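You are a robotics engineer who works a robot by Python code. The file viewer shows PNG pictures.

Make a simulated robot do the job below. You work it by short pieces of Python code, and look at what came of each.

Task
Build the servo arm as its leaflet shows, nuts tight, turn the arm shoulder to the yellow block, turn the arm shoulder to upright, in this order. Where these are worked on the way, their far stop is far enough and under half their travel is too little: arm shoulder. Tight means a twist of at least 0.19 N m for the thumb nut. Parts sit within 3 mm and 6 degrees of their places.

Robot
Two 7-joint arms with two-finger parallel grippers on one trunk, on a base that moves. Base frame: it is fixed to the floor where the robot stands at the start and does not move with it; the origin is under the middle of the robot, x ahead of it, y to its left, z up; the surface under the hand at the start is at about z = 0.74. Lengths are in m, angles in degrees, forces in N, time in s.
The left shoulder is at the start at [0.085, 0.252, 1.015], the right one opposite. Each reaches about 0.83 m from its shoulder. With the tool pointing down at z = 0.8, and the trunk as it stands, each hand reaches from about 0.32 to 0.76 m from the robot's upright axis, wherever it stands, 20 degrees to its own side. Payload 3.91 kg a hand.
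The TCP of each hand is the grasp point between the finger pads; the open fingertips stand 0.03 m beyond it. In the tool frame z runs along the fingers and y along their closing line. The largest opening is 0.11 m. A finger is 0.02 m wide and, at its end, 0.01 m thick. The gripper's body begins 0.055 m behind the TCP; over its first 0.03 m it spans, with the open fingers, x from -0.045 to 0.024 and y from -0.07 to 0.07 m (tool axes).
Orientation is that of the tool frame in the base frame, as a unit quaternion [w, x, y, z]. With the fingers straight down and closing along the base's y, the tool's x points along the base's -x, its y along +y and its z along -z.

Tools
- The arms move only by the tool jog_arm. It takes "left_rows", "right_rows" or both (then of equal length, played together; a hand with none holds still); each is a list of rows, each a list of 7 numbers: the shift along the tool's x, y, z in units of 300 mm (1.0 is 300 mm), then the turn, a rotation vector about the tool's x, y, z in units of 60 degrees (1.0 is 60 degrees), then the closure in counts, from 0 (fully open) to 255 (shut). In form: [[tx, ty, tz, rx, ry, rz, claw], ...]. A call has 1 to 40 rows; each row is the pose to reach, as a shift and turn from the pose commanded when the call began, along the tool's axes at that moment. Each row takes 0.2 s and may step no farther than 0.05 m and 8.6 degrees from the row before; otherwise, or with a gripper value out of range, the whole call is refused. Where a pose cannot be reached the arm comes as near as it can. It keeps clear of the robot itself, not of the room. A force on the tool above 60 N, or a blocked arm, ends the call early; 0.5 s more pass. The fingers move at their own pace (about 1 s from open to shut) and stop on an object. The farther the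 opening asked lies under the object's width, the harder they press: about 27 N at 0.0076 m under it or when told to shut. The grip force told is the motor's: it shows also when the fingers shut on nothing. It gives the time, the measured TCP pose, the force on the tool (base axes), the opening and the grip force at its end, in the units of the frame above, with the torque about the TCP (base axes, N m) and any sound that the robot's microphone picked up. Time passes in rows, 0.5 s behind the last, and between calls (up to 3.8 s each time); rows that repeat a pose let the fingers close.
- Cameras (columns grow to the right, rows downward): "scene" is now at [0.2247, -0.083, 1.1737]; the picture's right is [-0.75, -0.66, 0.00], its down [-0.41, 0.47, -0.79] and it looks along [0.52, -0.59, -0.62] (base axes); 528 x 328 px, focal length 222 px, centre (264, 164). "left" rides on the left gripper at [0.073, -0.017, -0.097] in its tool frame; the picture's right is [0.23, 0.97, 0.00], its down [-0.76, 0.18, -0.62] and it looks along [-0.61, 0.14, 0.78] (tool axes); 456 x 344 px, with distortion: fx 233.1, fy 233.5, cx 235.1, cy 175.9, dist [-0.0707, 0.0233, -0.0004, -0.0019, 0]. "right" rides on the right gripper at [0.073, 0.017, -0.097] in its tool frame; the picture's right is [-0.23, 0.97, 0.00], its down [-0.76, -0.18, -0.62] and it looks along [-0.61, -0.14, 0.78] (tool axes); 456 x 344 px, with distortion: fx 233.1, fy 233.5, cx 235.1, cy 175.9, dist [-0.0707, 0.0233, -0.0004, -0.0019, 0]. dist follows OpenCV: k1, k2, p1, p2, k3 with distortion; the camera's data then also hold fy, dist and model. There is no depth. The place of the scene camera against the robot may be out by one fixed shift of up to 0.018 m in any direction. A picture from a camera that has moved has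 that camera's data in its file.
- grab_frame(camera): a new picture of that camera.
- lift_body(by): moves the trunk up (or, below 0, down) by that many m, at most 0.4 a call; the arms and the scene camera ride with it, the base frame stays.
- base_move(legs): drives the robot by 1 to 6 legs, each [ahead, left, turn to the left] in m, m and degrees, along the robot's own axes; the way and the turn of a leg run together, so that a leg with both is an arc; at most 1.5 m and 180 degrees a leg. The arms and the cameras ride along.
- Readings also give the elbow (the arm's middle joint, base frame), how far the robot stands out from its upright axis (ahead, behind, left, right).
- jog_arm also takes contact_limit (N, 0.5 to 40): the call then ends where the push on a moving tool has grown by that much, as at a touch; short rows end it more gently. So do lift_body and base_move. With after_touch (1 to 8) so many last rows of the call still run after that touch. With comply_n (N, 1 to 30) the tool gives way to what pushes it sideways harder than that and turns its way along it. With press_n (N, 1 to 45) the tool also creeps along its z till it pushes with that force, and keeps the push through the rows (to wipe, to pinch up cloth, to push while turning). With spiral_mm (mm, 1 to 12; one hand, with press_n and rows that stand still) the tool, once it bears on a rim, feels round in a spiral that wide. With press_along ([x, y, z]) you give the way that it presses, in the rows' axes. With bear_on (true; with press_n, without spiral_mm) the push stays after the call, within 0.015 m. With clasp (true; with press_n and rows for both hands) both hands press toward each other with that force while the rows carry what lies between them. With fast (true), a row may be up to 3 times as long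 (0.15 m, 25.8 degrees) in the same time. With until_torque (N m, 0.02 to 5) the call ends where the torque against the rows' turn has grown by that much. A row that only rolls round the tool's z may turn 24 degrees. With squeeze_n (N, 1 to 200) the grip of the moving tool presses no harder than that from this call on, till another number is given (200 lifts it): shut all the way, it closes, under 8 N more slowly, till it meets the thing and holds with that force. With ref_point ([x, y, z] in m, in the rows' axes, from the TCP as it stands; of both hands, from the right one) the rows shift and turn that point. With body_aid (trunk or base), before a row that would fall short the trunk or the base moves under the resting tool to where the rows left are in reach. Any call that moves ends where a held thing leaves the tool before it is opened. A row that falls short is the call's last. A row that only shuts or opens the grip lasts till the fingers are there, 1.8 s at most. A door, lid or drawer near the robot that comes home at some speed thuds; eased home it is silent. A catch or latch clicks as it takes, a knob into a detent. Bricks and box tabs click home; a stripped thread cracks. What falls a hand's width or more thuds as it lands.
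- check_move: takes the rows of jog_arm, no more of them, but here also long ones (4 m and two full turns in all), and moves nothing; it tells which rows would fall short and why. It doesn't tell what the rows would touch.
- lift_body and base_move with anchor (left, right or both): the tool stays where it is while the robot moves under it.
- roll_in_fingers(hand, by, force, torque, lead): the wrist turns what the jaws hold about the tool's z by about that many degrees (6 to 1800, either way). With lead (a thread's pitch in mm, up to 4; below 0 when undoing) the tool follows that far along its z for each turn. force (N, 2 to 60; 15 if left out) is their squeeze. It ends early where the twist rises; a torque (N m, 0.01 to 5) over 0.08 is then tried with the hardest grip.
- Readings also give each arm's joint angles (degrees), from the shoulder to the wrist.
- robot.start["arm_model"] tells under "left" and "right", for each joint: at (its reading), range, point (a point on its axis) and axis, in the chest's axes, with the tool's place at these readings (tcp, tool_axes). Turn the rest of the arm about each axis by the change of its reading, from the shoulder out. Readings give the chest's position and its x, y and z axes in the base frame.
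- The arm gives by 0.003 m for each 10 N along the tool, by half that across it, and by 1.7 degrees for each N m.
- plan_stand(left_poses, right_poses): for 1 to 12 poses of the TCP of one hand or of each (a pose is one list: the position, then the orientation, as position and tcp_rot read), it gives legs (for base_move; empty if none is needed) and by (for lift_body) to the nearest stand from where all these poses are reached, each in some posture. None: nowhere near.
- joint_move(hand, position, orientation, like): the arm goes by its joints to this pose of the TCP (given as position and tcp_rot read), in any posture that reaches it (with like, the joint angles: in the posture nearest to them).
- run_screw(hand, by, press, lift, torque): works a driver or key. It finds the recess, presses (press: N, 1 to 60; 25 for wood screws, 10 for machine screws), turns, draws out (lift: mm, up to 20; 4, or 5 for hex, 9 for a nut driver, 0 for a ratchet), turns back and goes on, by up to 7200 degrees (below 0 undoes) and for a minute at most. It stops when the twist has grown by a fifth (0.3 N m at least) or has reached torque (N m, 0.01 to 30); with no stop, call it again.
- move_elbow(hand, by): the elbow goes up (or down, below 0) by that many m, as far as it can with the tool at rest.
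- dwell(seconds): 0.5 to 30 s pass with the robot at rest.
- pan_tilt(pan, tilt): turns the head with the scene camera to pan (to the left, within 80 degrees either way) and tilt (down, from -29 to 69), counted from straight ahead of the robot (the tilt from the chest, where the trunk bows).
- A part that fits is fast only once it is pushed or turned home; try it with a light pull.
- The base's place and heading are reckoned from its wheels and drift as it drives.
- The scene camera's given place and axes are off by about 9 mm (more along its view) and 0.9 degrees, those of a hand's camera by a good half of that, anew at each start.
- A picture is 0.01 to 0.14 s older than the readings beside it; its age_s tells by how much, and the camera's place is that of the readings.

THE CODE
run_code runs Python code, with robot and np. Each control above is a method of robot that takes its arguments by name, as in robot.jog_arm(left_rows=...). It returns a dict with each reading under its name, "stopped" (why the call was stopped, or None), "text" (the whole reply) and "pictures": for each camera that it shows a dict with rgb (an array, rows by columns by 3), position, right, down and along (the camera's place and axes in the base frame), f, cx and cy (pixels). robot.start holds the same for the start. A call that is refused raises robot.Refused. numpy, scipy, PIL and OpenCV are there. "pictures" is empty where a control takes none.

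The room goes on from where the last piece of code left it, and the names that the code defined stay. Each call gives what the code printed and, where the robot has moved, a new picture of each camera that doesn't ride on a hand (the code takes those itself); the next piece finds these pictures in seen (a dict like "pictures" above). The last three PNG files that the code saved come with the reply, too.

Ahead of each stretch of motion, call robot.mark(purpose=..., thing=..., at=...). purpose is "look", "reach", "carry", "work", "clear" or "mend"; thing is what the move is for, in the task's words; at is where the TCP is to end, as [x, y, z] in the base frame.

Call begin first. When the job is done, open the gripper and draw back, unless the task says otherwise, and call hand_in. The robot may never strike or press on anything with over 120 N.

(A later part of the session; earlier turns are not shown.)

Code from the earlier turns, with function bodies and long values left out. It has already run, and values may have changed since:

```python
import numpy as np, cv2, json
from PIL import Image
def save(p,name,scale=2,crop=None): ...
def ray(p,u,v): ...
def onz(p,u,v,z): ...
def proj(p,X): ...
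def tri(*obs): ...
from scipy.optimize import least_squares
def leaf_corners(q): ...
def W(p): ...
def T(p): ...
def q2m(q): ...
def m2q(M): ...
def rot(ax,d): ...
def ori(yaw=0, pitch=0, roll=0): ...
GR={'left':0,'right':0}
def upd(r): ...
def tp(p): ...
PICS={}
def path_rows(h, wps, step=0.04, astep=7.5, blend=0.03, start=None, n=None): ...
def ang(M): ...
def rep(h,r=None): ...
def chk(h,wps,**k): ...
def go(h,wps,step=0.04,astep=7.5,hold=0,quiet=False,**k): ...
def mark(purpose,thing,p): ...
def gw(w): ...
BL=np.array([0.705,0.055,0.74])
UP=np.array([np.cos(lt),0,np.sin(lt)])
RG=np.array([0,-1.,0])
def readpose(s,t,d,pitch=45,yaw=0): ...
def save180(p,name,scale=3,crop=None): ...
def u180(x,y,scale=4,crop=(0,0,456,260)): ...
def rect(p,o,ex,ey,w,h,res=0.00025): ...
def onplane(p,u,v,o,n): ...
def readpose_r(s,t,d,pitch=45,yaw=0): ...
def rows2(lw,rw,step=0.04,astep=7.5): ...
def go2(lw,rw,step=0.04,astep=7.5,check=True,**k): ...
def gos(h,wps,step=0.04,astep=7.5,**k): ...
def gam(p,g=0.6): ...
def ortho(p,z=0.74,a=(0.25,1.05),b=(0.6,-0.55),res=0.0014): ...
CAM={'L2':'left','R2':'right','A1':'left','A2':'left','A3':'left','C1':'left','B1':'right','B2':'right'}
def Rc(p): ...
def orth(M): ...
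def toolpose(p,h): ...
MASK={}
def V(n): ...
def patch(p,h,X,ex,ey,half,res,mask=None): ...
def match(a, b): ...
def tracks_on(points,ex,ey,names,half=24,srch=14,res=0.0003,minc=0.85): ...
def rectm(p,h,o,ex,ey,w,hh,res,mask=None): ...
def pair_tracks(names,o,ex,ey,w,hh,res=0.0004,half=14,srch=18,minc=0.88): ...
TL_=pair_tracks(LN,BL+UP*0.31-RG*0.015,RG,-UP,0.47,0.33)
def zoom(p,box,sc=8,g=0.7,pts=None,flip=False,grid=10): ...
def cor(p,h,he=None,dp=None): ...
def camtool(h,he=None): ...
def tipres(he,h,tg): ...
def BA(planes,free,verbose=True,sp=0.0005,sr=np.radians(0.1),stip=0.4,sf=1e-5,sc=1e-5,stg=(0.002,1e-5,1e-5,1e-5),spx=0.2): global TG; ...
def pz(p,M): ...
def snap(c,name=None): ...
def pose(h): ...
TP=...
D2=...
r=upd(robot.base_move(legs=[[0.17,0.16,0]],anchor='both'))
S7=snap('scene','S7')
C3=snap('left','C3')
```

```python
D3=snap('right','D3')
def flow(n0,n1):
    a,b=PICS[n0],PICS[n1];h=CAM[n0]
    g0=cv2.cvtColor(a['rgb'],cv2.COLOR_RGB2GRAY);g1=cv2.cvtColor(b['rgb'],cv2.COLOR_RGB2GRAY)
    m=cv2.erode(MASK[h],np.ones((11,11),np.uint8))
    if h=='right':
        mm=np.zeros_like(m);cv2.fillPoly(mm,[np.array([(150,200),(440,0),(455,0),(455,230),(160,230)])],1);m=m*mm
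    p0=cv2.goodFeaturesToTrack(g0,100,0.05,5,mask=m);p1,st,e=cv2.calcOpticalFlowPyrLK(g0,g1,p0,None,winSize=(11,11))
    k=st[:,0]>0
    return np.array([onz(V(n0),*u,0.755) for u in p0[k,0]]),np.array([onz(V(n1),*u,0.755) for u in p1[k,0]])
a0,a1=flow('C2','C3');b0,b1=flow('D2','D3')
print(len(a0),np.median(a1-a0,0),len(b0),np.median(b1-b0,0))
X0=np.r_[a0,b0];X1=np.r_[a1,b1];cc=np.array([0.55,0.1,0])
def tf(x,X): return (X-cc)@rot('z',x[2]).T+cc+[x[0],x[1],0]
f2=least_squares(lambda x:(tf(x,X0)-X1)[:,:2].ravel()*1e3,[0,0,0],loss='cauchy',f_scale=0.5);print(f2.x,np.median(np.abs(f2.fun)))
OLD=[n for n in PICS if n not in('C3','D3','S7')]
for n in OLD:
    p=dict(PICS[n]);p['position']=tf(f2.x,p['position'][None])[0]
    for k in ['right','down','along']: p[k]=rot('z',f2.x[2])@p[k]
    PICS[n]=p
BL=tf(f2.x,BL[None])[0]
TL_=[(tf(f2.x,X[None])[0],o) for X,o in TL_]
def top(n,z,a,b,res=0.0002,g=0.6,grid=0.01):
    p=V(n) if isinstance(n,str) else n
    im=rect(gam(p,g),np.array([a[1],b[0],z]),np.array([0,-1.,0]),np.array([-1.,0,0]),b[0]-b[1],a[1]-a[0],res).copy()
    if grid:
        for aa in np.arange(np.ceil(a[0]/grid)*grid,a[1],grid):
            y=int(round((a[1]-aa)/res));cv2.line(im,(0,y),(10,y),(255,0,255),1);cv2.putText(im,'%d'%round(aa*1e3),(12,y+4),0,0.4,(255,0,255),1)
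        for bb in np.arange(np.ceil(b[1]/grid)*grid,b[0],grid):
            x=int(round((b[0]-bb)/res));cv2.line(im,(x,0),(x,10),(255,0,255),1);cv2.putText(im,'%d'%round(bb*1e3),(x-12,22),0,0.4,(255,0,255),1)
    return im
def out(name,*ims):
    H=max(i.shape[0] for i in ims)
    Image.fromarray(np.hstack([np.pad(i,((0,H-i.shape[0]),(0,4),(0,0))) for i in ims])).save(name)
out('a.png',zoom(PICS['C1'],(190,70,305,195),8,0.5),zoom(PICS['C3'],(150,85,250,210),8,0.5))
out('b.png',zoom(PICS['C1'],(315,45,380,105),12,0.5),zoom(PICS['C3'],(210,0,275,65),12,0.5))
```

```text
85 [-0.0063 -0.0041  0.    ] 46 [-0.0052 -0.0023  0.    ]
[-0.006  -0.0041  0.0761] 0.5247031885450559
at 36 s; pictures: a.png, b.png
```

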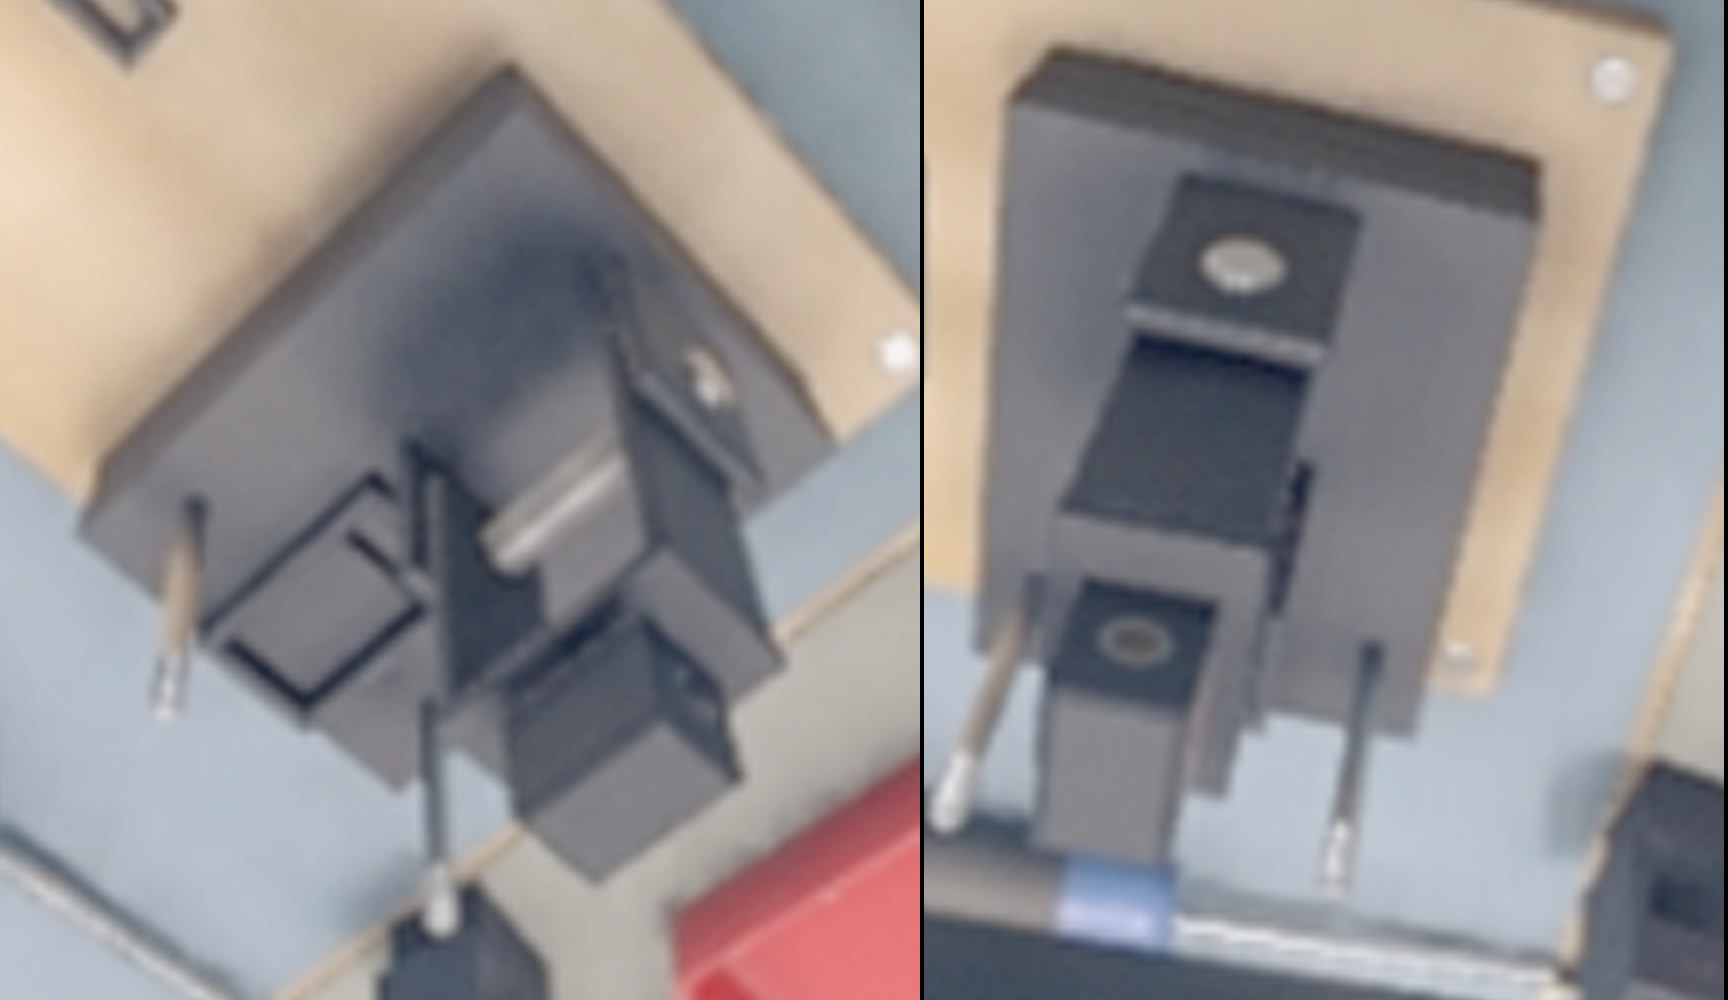

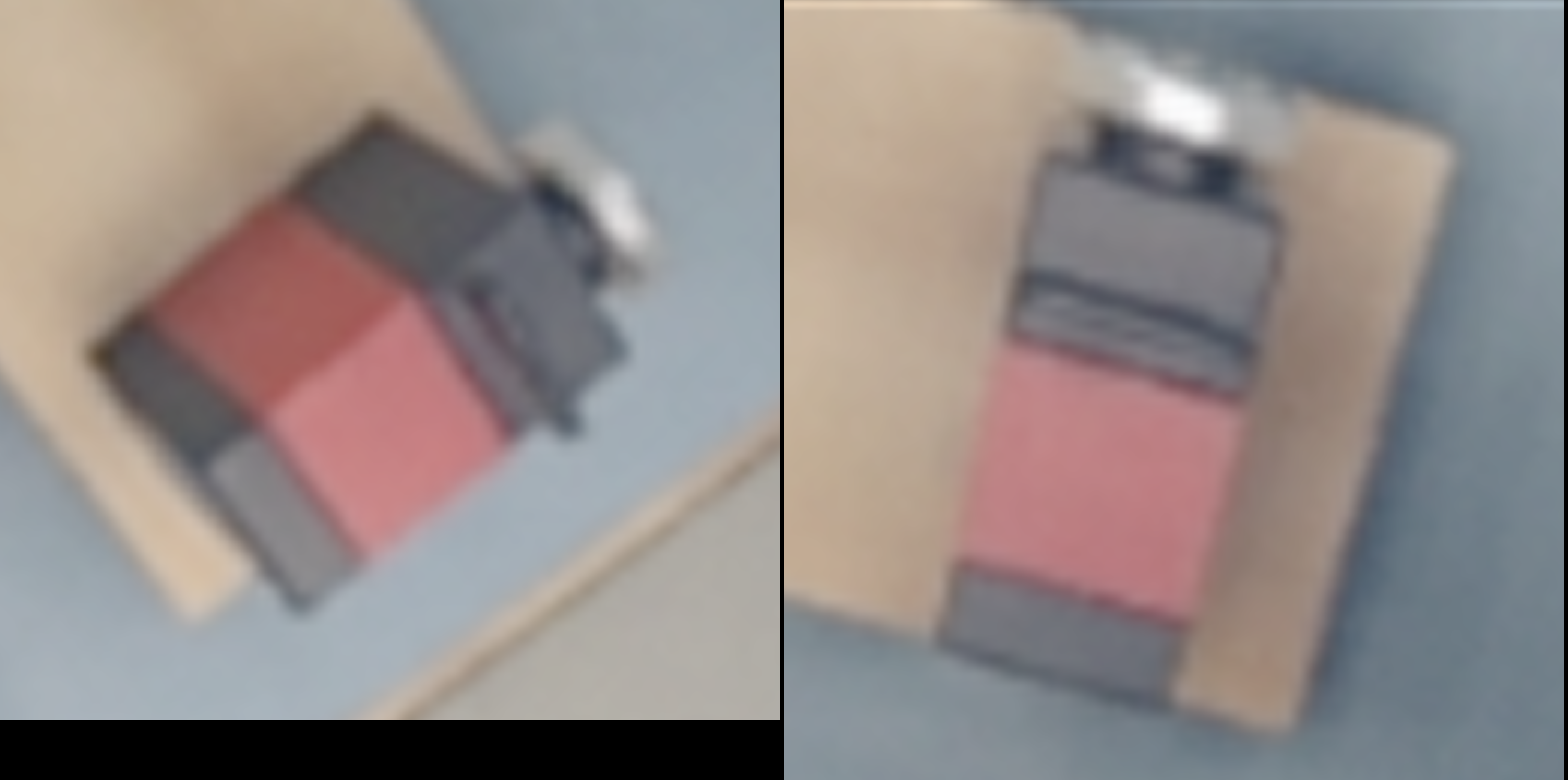

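```python
def Z(n,x0,y0,sc,xo=0): return lambda x,y:(n,x0+(x-xo)/sc,y0+y/sc)
FREE={}
def tr(name,*obs,keep=True):
    X,e=tri(*[(V(n),u,v) for n,u,v in obs]);print('%-8s'%name,(X*1e3).round(1),np.array(e).ravel())
    if keep: FREE[name]=(X,{n:(u,v) for n,u,v in obs})
    return X
def oz(name,ob,z):
    X=onz(V(ob[0]),ob[1],ob[2],z);print('%-8s'%name,(X*1e3).round(1));return X
c1=Z('C1',190,70,8);c3=Z('C3',150,85,8,924)
for n,a,b in [('bbFR',(510,63),(1055,45)),('btFL',(837,445),(1538,220)),('btBR',(77,533),(975,652)),('btBL',(400,795),(1415,742)),('scrFL',(898,353),(1613,79)),('stRt',(163,708),(948,818)),('stLt',(440,920),(1335,880)),('stRf',(195,503),(1035,580)),('stLf',(430,707),(1372,650)),('tFR',(660,688),(1054,688)),('tFL',(745,777),(1190,712)),('tBR',(525,820),(1030,845)),('tBL',(597,885),(1172,868)),('sFR',(655,548),(1058,512)),('sFL',(785,662),(1275,550)),('axle',(708,376),(1244,264))]:
    tr(n,c1(*a),c3(*b))
d1=Z('C1',315,45,12);d3=Z('C3',210,0,12,784)
for n,a,b in [('rBR',(205,462),(938,645)),('rBL',(298,615),(1172,708)),('rrFR',(410,287),(1003,340)),('rrFL',(512,437),(1243,403)),('rFR',(530,195),(1043,155)),('rFL',(630,350),(1283,215))]:
    tr(n,d1(*a),d3(*b),keep=False)
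```

```text
bbFR     [558.1 140.9 754.5] [-0.2  0.8 -0.3 -0.8]
btFL     [558.6 218.3 780.1] [-0.2  0.6 -0.2 -0.7]
btBR     [659.9 137.6 779.9] [-0.2  0.9 -0.2 -0.8]
btBL     [661.5 216.9 781.1] [-0.1  0.8 -0.2 -0.8]
scrFL    [544.7 226.6 753.3] [-0.2  0.6 -0.2 -0.7]
stRt     [642.2 148.7 839.5] [-0.2  1.  -0.3 -1. ]
stLt     [642.7 206.4 839.3] [-0.1  0.4 -0.1 -0.4]
stRf     [640.5 147.9 781.8] [-0.1  0.8 -0.2 -0.7]
stLf     [642.8 206.3 781.3] [-0.1  0.6 -0.2 -0.6]
tFR      [574.4 171.3 884.6] [-0.4  2.2 -0.7 -2.3]
tFL      [574.2 186.5 886.2] [-0.2  1.1 -0.3 -1.2]
tBR      [595.3 170.8 888.8] [-0.2  1.1 -0.3 -1.2]
tBL      [597.6 186.4 886.3] [-0.2  1.2 -0.3 -1.3]
sFR      [567.9 167.  863.6] [-0.2  0.8 -0.3 -0.9]
sFL      [567.3 191.7 863.6] [-0.2  0.9 -0.3 -1. ]
axle     [559.7 179.1 810.6] [-0.2  0.9 -0.3 -0.9]
rBR      [493.6 200.9 790.6] [-0.5  1.1 -0.3 -1.3]
rBL      [494.7 221.2 789.1] [-0.3  0.6 -0.2 -0.8]
rrFR     [470.9 201.5 789. ] [-0.6  1.2 -0.4 -1.5]
rrFL     [470.9 220.9 789.1] [-0.5  1.1 -0.3 -1.4]
rFR      [458.4 202.  788.9] [-0.5  0.9 -0.3 -1.2]
rFL      [458.3 220.8 789.8] [-0.3  0.5 -0.1 -0.7]
at 36 s; pictures: none, as the robot has not moved
```

```python
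out('a.png',top('D1',0.745,(0.44,0.67),(-0.27,-0.40),0.00025),top('L2',0.745,(0.44,0.67),(-0.27,-0.40),0.00025),top('R2',0.745,(0.44,0.67),(-0.27,-0.40),0.00025))
```

```text
at 36 s; pictures: a.png
```

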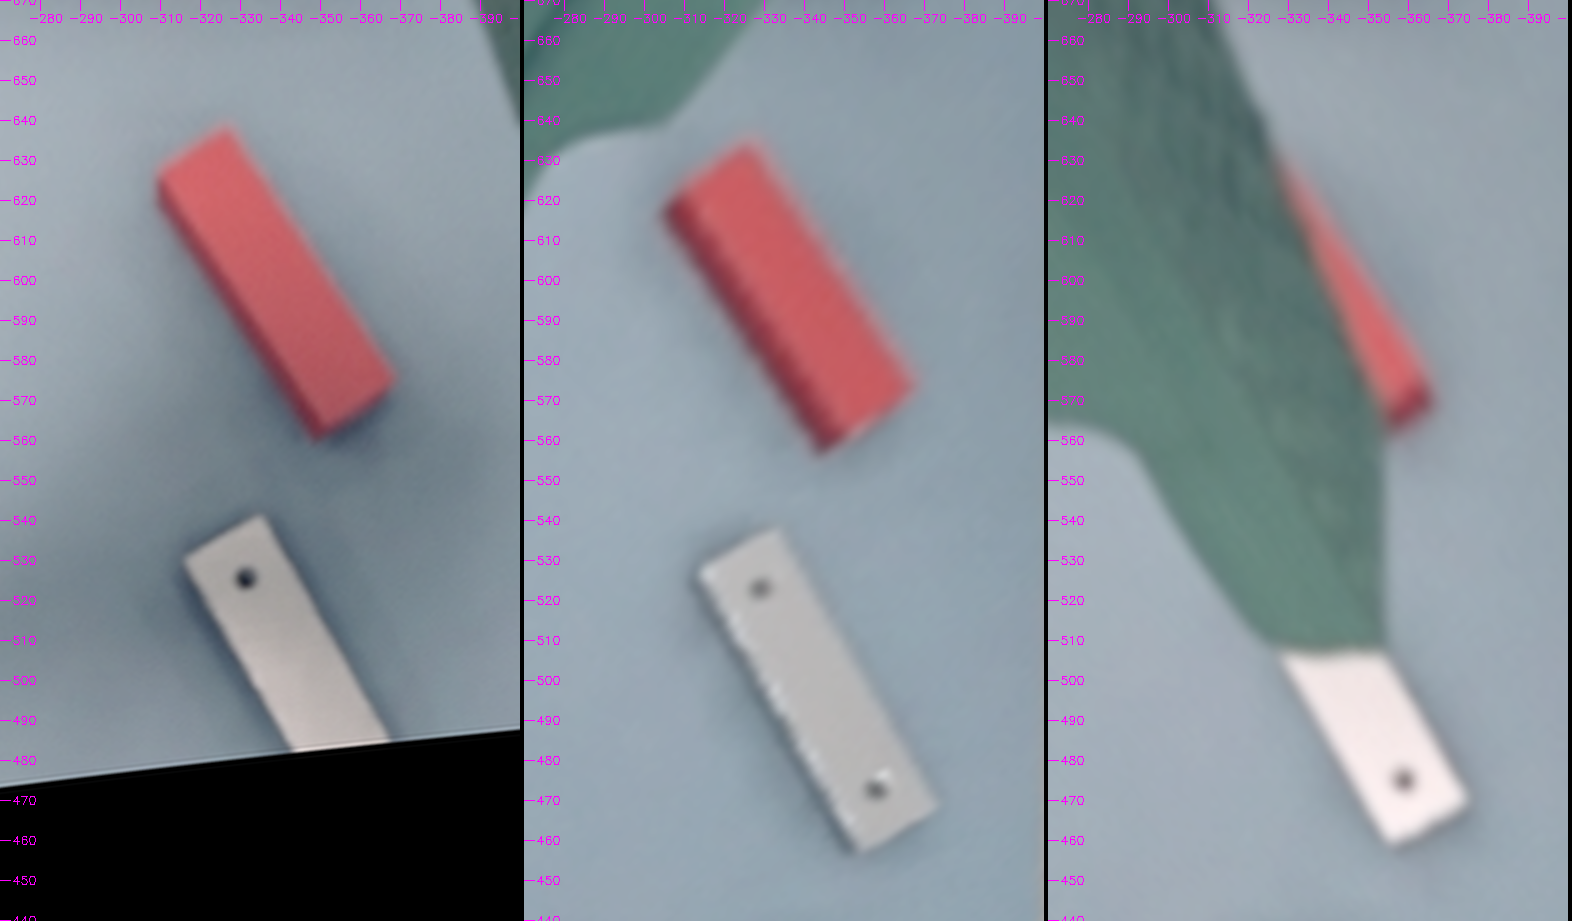

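```python
q=camtool('left')
for x in [(1226,615),(1275,628),(1345,550),(1405,545),(1470,472),(1590,345),(1500,305),(1630,342),(1725,255),(1560,298)]:
    print(x,(onplane(q,*u180(*x),np.array([0.0093,0,0]),np.array([1.,0,0]))*1e3).round(1))
mark('reach','red servo and strap',(0.478,0.211,0.86))
r=go2([((0.479,0.211,0.865),ori(0),gw(0.05))],[((0.499,-0.344,0.825),ori(29.3),gw(0.045))])
if r:
    E1=snap('left','E1');F1=snap('right','F1')
    save180(gam(E1,0.6),'a.png',4,(0,0,456,260));save180(gam(F1,0.7),'b.png',4,(0,0,456,260))
```

```text
(1226, 615) [  9.3 -55.2  28.6]
(1275, 628) [  9.3 -62.5  29.5]
(1345, 550) [  9.3 -63.    4.5]
(1405, 545) [  9.3 -68.7   0.7]
(1470, 472) [  9.3 -68.4 -16. ]
(1590, 345) [  9.3 -68.6 -37.7]
(1500, 305) [  9.3 -59.4 -40.7]
(1630, 342) [  9.3 -71.3 -38.9]
(1725, 255) [  9.3 -72.  -50. ]
(1560, 298) [  9.3 -63.4 -42.7]
left t 38.7 p [0.4798 0.2101 0.8652] z=[ 0.001  0.001 -1.   ] y=[0.002 1.    0.001] F [ 0.4 -0.4 -0.2] M [-0.   -0.03  0.02] w 0.0503 gf 0.0 stop None
   q [110.5, 22.8, -99.0, 129.7, -102.4, 85.2, -72.4] elbow [0.543 0.506 1.088]
    ["left joints allow a turn about the tool's z of: [100.0, -250.0]", "right joints allow a turn about the tool's z of: [180.0, -160.0]"]
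right t 38.7 p [ 0.4994 -0.346   0.8236] z=[ 0.004 -0.    -1.   ] y=[-0.491  0.871 -0.003] F [0.5 0.7 0.5] M [0.01 0.01 0.03] w 0.0447 gf 0.0 stop None
   q [-25.4, 78.5, 36.6, 117.8, 75.8, -78.5, -8.1] elbow [ 0.209 -0.429  1.08 ]
    ["left joints allow a turn about the tool's z of: [100.0, -250.0]", "right joints allow a turn about the tool's z of: [180.0, -160.0]"]
at 39 s; pictures: scene, a.png, b.png
```

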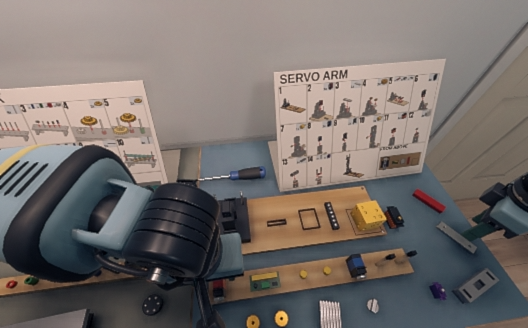

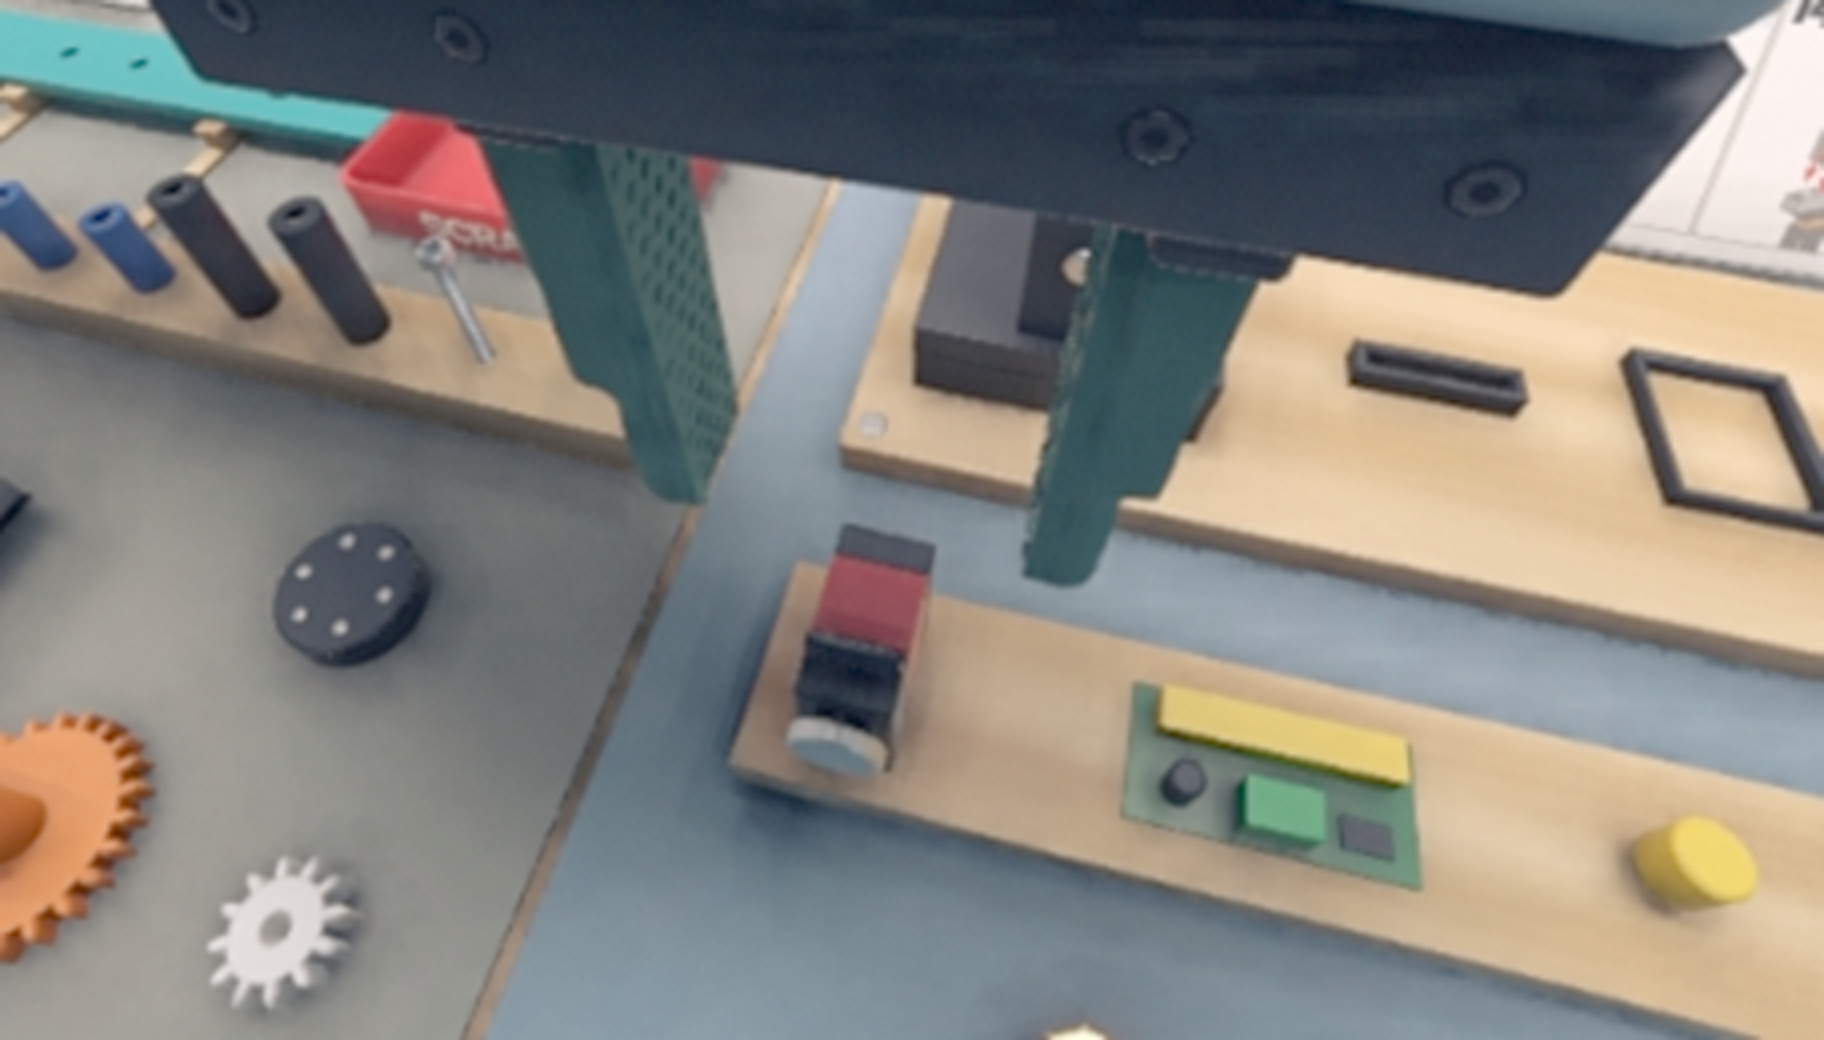

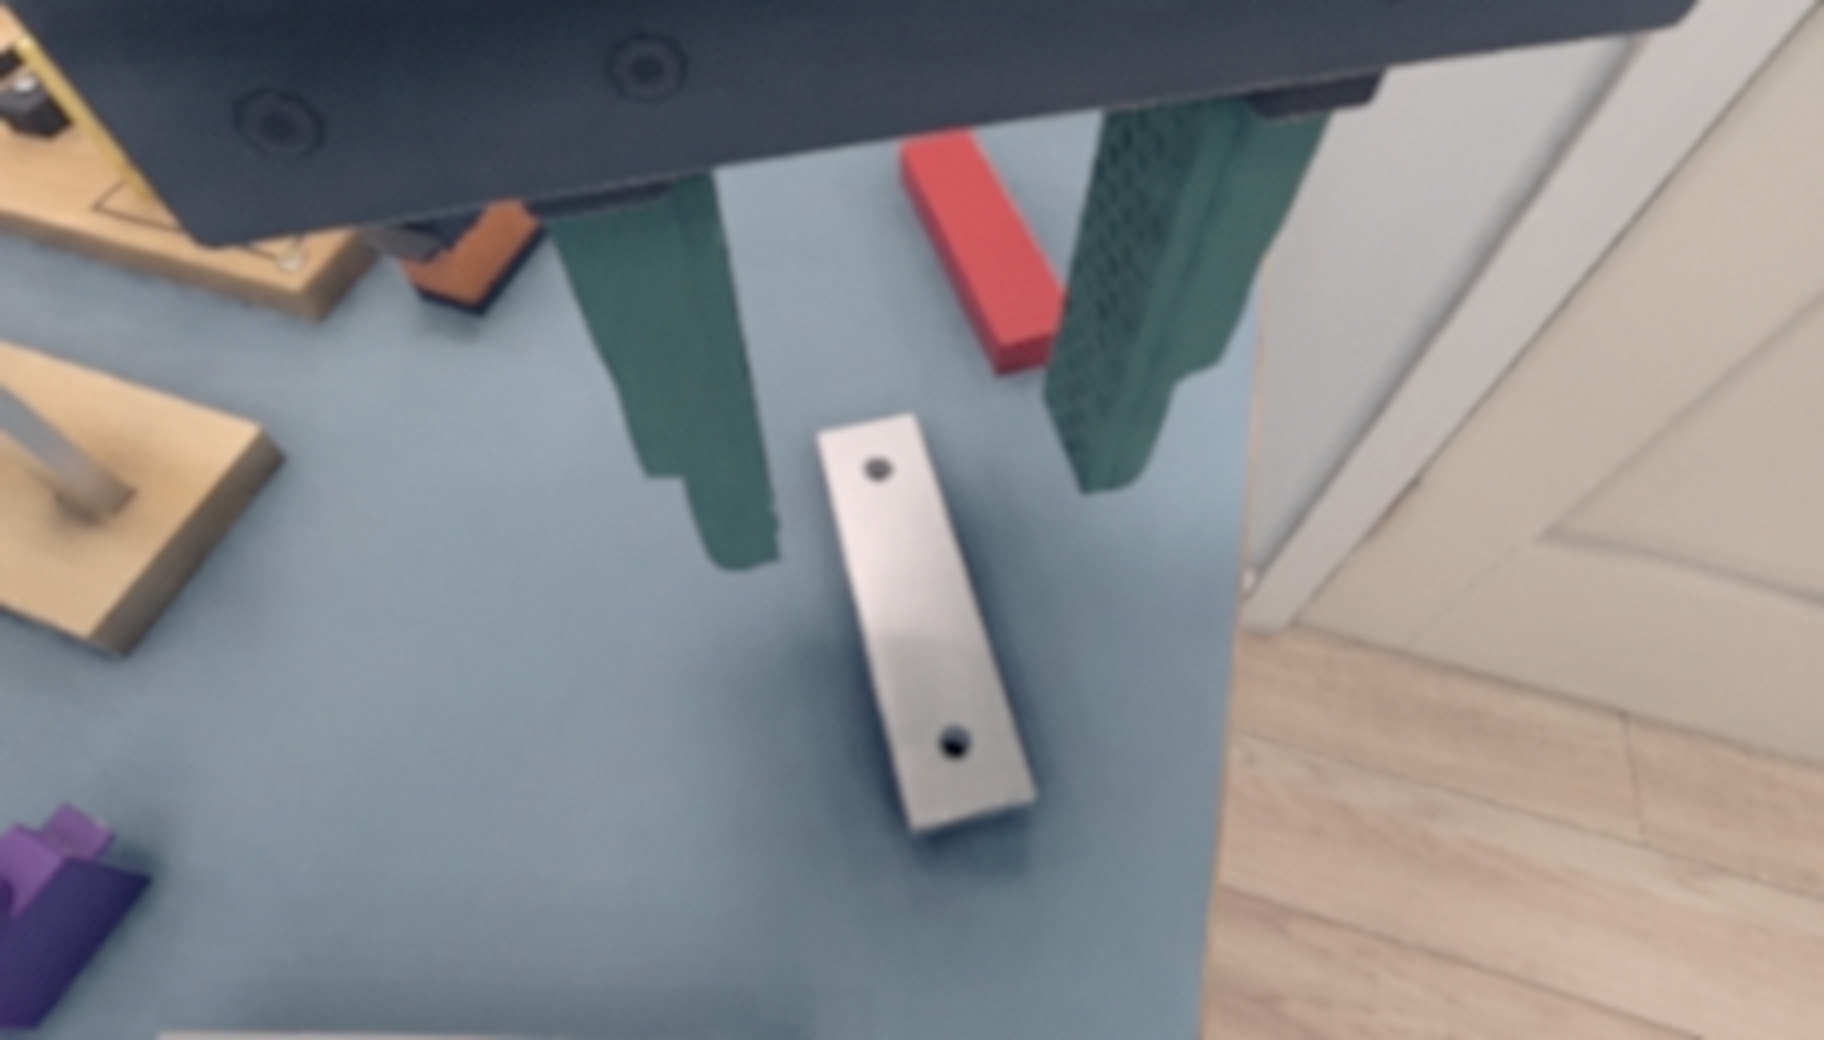

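```python
def U(n,sc=4,crop=(0,0,456,260)): return lambda x,y:(n,crop[2]-x/sc-0.5+0.125,crop[3]-y/sc-0.5+0.125)
out('a.png',zoom(PICS['F1'],(185,40,265,165),8,1.0),zoom(PICS['D1'],(145,0,225,160),6,1.0),zoom(PICS['E1'],(210,55,280,135),9,0.5))
```

```text
at 39 s; pictures: a.png
```

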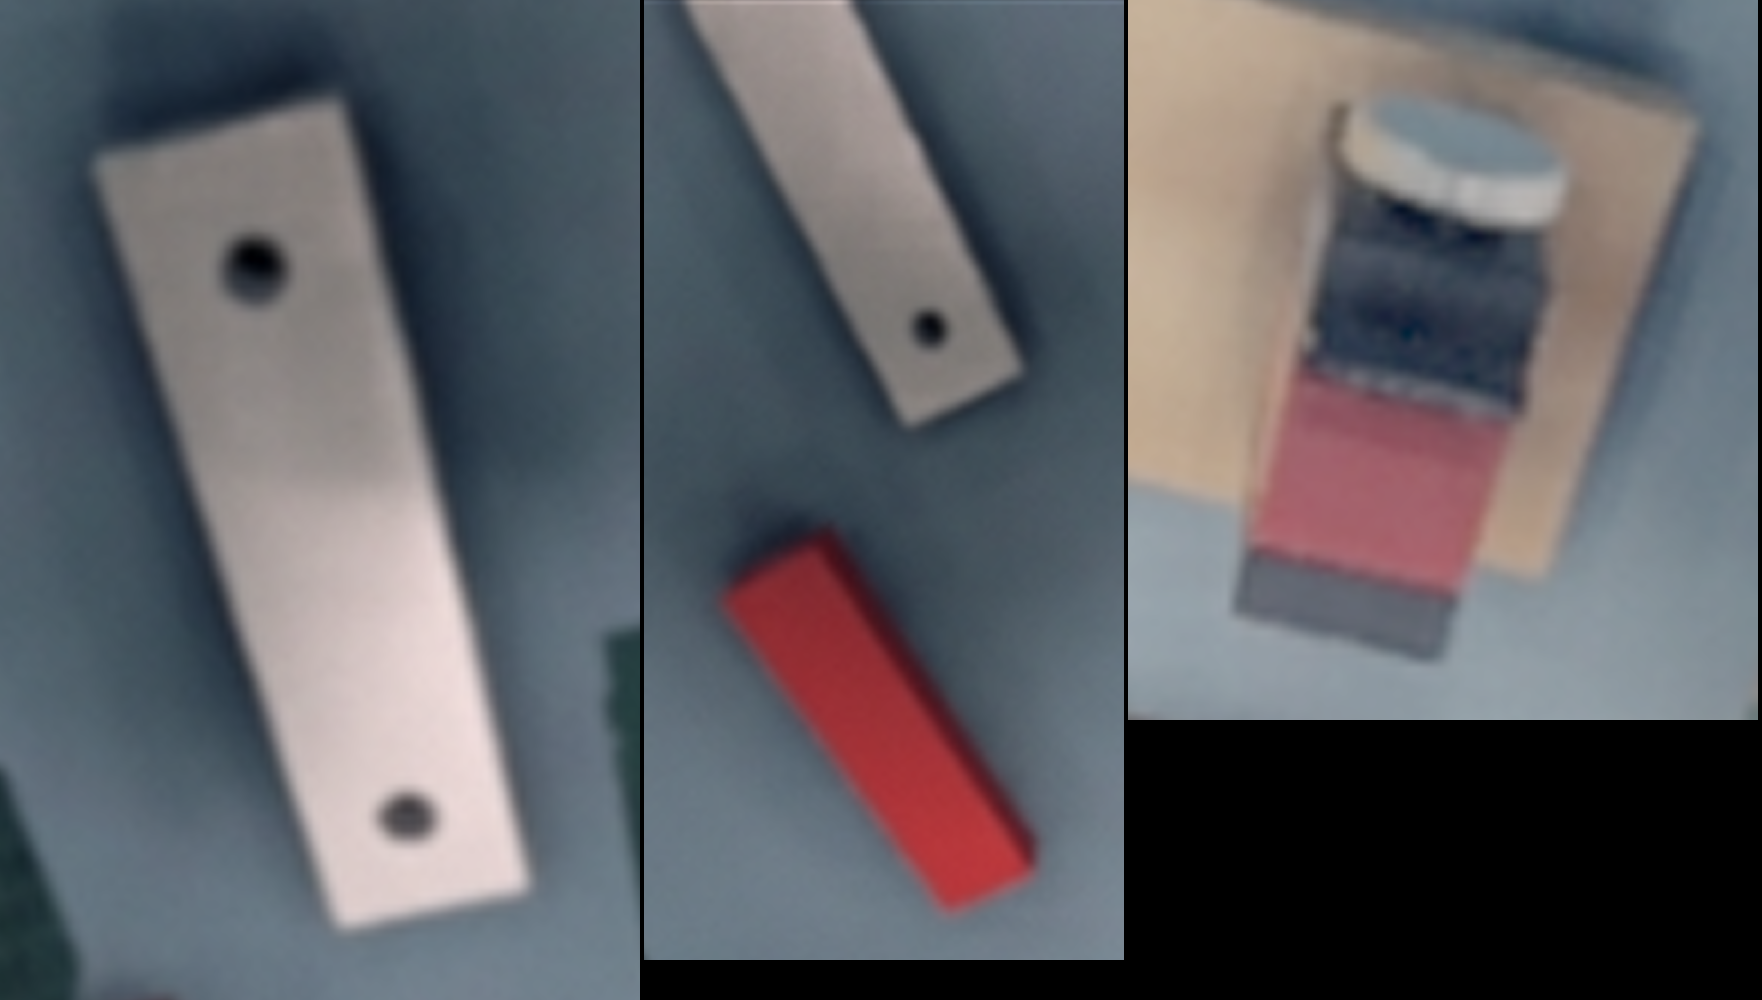

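```python
def OT(n,z):
    p=V(n)
    return lambda a,b:(n,*proj(p,[a/1e3,b/1e3,z])[0])
f1=Z('F1',185,40,8);dd=Z('D1',145,0,6,644);e1=Z('E1',210,55,9,1128)
def ot(n,z,a1,b0,res,xo=0):
    p=V(n); return lambda x,y:(n,*proj(p,[a1-y*res,b0-(x-xo)*res,z])[0])
l2=ot('L2',0.745,0.67,-0.27,0.00025,524);r2=ot('R2',0.745,0.67,-0.27,0.00025,1048)
tr('sH2',f1(408,817),dd(929,328),l2(760,588))
tr('sH1',f1(255,269),l2(876,790),r2(1404,779))
tr('sC3',f1(337,932),dd(908,432),l2(781,526))
tr('sC4',f1(533,890),dd(1026,373))
tr('sC1',f1(92,158),r2(1472,799),l2(939,803))
tr('rBR',d1(205,462),d3(938,645),e1(1233,614));tr('rBL',d1(298,615),d3(1172,708),e1(1445,662))
tr('rbR',d1(265,420),d3(957,560),e1(1249,543));tr('rbL',d1(368,563),d3(1193,622),e1(1460,594))
uE=U('E1');uC=U('C3');uC1=U('C1')
tr('scrFL',c1(898,353),c3(1613,79),uE(873,424))
tr('btFL',c1(837,445),c3(1538,220),uE(915,330))
tr('bbFL',c3(1540,160),uE(914,383))
tr('brdFL',uC1(586,578),uC(850,677),uE(841,444))
tr('rackBL',uC1(499,650),uC(811,794),uE(796,563))
tr('rackFL',uC(761,987),uE(730,765))
tr('gearW',uE(276,928),uC1(116,694))
tr('sinkBL',uC1(1255,876),uC(1546,578),uE(1627,349))
tr('pcbBL',uC1(617,873),uC(1101,912),uE(1134,683))
tr('cap',uC1(569,957),uC(1141,1014),uE(1186,778))
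FREE.pop('tFR')
Pn=BA([(BL,RG,-UP,TL_)],list(FREE.values()),sp=0.0007,spx=0.25)
def refresh(Pn):
    k=len(Pn)-len(FREE)
    for i,n in enumerate(list(FREE)): FREE[n]=(Pn[k+i],FREE[n][1])
refresh(Pn)
for n in FREE: print(n,(FREE[n][0]*1e3).round(1))
```

```text
sH2      [ 525.6 -331.1  743.1] [ 0.5 -1.9  0.6 -0.1 -0.5  0.9]
sH1      [ 474.9 -359.3  744.2] [ 1.6 -1.8 -0.2  1.3 -0.3 -0.3]
sC3      [ 540.9 -334.7  745.5] [ 0.7 -1.4 -0.  -1.1 -0.2  1.3]
sC4      [ 530.5 -315.6  746.2] [ 0.4 -0.2 -0.3  0.3]
sC1      [ 470.9 -375.7  742.6] [ 0.6 -0.9 -0.1 -0.2 -0.1  0.6]
rBR      [493.8 200.6 792.1] [-0.3  1.4 -0.7 -0.9  0.1 -0.8]
rBL      [494.8 220.8 790.6] [-0.1  0.9 -0.6 -0.4  0.1 -0.7]
rbR      [487.2 200.9 791.8] [-0.3  0.9 -0.6 -0.9  0.3 -0.2]
rbL      [487.4 220.4 791.8] [-0.3  1.1 -0.8 -0.8  0.4 -0.5]
scrFL    [544.7 226.3 754.4] [-0.1  0.8 -0.4 -0.5  0.  -0.4]
btFL     [558.6 218.2 780.5] [-0.1  0.7 -0.2 -0.6 -0.1 -0.2]
bbFL     [560.2 218.3 755.8] [-0.1  0.   0.1 -0. ]
brdFL    [537.9 233.9 753.4] [-0.1 -0.2 -0.1 -0.1  0.4  0.3]
rackBL   [502.3 236.2 750.6] [-0.2  0.8 -0.6 -0.6  0.3 -0.3]
rackFL   [453.8 237.4 746.9] [-0.1  0.   0.1 -0. ]
gearW    [400.1 315.1 752.2] [-0.1 -0.1 -0.   0.1]
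sinkBL   [617.7  15.2 758. ] [ 0.   1.5 -0.2 -0.6 -0.6 -0.5]
pcbBL    [490.1 151.6 752.6] [-0.4  1.5 -0.4 -1.  -0.3 -0.6]
cap      [468.5 141.5 762.2] [-0.4  1.5 -0.5 -0.6 -0.4 -1. ]
cost img 172.7 prior 34.4 tip 9.5 step 4.90267426378484e-06 TG [ 9.3724 30.0002 55.0998  0.0001] [0.0995 0.01   0.01   0.01  ]
left mm [ 0.6  -1.64 -3.3 ] +- [0.36 0.33 0.33] deg [-0.14 -0.98 -0.16] +- [0.1  0.13 0.07] intr [-0. -0.  0.] [0. 0. 0.] tip [ 0.1  0.  -0.1  0.2  0.2 -0.4  0.1  0.5]
right mm [-2.    4.31  3.48] +- [0.37 0.38 0.35] deg [-0.23 -0.7   0.12] +- [0.13 0.15 0.08] intr [-0. -0. -0.] [0. 0. 0.] tip [-0.2  0.   0.1  0.2 -0.1  0.5 -0.  -0.7]
A1 163 med px 0.03 [-0.2  0.3  0.4] [-0.1  -0.03  0.06]
A2 203 med px 0.03 [ 1.7 -0.5 -0.6] [ 0.04 -0.06 -0.05]
A3 100 med px 0.04 [-0.1 -0.1  0.1] [ 0.01 -0.01  0.05]
B1 84 med px 0.04 [ 0.3 -0.1  0.5] [ 0.08  0.03 -0.07]
B2 72 med px 0.04 [-0.3  0.8 -0.7] [-0.03  0.01  0.01]
C1 93 med px 0.03 [ 0.8 -0.6  0.3] [-0.06 -0.05 -0.06]
C3 26 med px 0.05 [-0.5 -0.7 -0.6] [ 0.04  0.01 -0.03]
D1 3 med px 0.05 [ 0.1  0.2 -0.1] [ 0.01 -0.   -0.  ]
E1 14 med px 0.07 [-0.8 -0.1  0.2] [-0.    0.03 -0.1 ]
F1 5 med px 0.05 [-0.5  0.4 -0.2] [0.01 0.02 0.01]
L2 77 med px 0.08 [-0.3  0.6  0.1] [0.02 0.05 0.09]
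R2 9 med px 0.12 [-0.  -0.1  0.5] [ 0.04 -0.06  0.04]
bbFR [558.7 140.5 754.2]
btFL [559.3 218.1 779.4]
btBR [660.3 137.1 780.1]
btBL [662.1 216.4 781.2]
scrFL [545.4 226.2 753.1]
stRt [642.5 148.2 839.7]
stLt [643.  205.8 839.3]
stRf [641.  147.4 781.9]
stLf [643.3 205.8 781.4]
tFL [574.5 186.1 886.1]
tBR [595.6 170.3 888.8]
tBL [598.  186.  886.3]
sFR [568.2 166.6 863.5]
sFL [567.7 191.3 863.5]
axle [560.2 178.8 810.4]
sH2 [ 525.5 -331.2  745.6]
sH1 [ 475.6 -359.7  745.2]
sC3 [ 542.2 -334.6  745.3]
sC4 [ 530.7 -315.3  745.4]
sC1 [ 471.2 -375.6  742.5]
rBR [494.2 200.6 791. ]
rBL [495.4 220.8 789.3]
rbR [487.6 200.9 790.4]
rbL [487.8 220.4 790.6]
bbFL [559.6 217.7 756. ]
brdFL [538.3 233.5 751.4]
rackBL [502.9 236.3 748.9]
rackFL [453.4 237.2 746.2]
gearW [399.6 318.4 746.9]
sinkBL [618.2  14.2 757.4]
pcbBL [490.5 151.3 751.1]
cap [468.7 141.2 760.9]
at 39 s; pictures: none, as the robot has not moved
```

```python
def raw(n): return cor(PICS[n],CAM[n])
def ozr(ob,z): return onz(raw(ob[0]),ob[1],ob[2],z)
def yawof(d): return np.degrees(np.arctan2(d[1],d[0]))
h1=ozr(f1(255,269),0.7453);h2=ozr(f1(408,817),0.7453);print(h1,h2,(h1+h2)/2,np.linalg.norm(h2-h1),yawof(h2-h1))
strapC=(h1+h2)/2;strapY=yawof(h2-h1)
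for x in [(1233,614),(1445,662),(1249,543),(1460,594),(1325,240),(1548,280)]: print(ozr(e1(*x),0.7902))
out('a.png',top('C1',0.790,(0.59,0.67),(0.22,0.135),0.0001,0.45,0.005),top('E1',0.790,(0.44,0.51),(0.24,0.18),0.0001,0.45,0.005))
print(pose('left')[0],pose('right')[0])
```

```text
[ 0.4761 -0.3602  0.7453] [ 0.5264 -0.3314  0.7453] [ 0.5012 -0.3458  0.7453] 0.057867933465345994 29.778461755132938
[0.4955 0.2007 0.7902]
[0.4958 0.2209 0.7902]
[0.4883 0.2008 0.7902]
[0.4888 0.2205 0.7902]
[0.4607 0.2016 0.7902]
[0.4596 0.2203 0.7902]
[0.4798 0.2101 0.8652] [ 0.4994 -0.346   0.8236]
at 39 s; pictures: a.png
```

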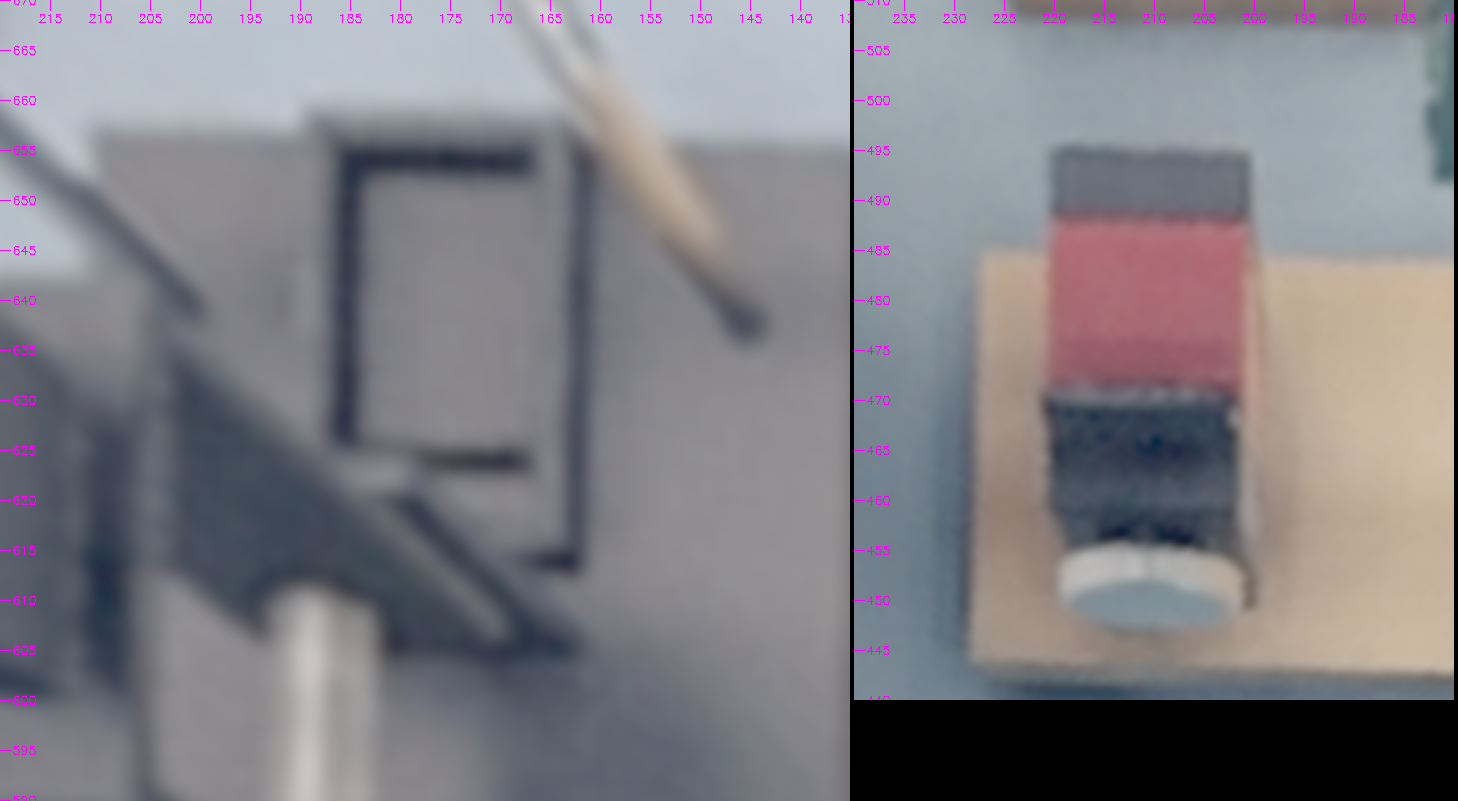

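```python
KY=-1.0
def grip(h,val,n=1,**k):
    r=upd(robot.jog_arm(**{h+'_rows':[[0,0,0,0,0,0,int(val)]]*n},**k));GR[h]=int(val);rep(h);return r
mark('reach','red servo and strap',(0.477,0.2107,0.807))
r=go2([((0.477,0.2107,0.8075),ori(KY),gw(0.036))],[((strapC[0],strapC[1],0.7712),ori(strapY),gw(0.036))],step=0.02)
E2=snap('left','E2');F2=snap('right','F2')
out('a.png',zoom(E2,(130,40,330,230),4,0.6)[::-1,::-1],zoom(F2,(130,20,330,230),4,0.7)[::-1,::-1])
```

```text
left t 39.8 p [0.476  0.2111 0.8061] z=[-0.002  0.002 -1.   ] y=[0.009 1.    0.002] F [-0.6  0.8  0.1] M [-0.01 -0.03  0.03] w 0.0358 gf 0.0 stop None
   q [104.1, 22.2, -105.2, 126.1, -111.7, 81.5, -73.7] elbow [0.537 0.508 1.055]
    ["left joints allow a turn about the tool's z of: [100.0, -260.0]", "right joints allow a turn about the tool's z of: [210.0, -160.0]"]
right t 39.8 p [ 0.5002 -0.3458  0.7721] z=[-0.003  0.001 -1.   ] y=[-0.489  0.872  0.002] F [ 0.1  0.  -0.3] M [ 0.02  0.01 -0.02] w 0.0362 gf 0.0 stop None
   q [-27.2, 86.3, 24.5, 112.9, 75.4, -63.8, -5.4] elbow [ 0.24  -0.43   1.104]
    ["left joints allow a turn about the tool's z of: [100.0, -260.0]", "right joints allow a turn about the tool's z of: [210.0, -160.0]"]
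at 40 s; pictures: scene, a.png
```

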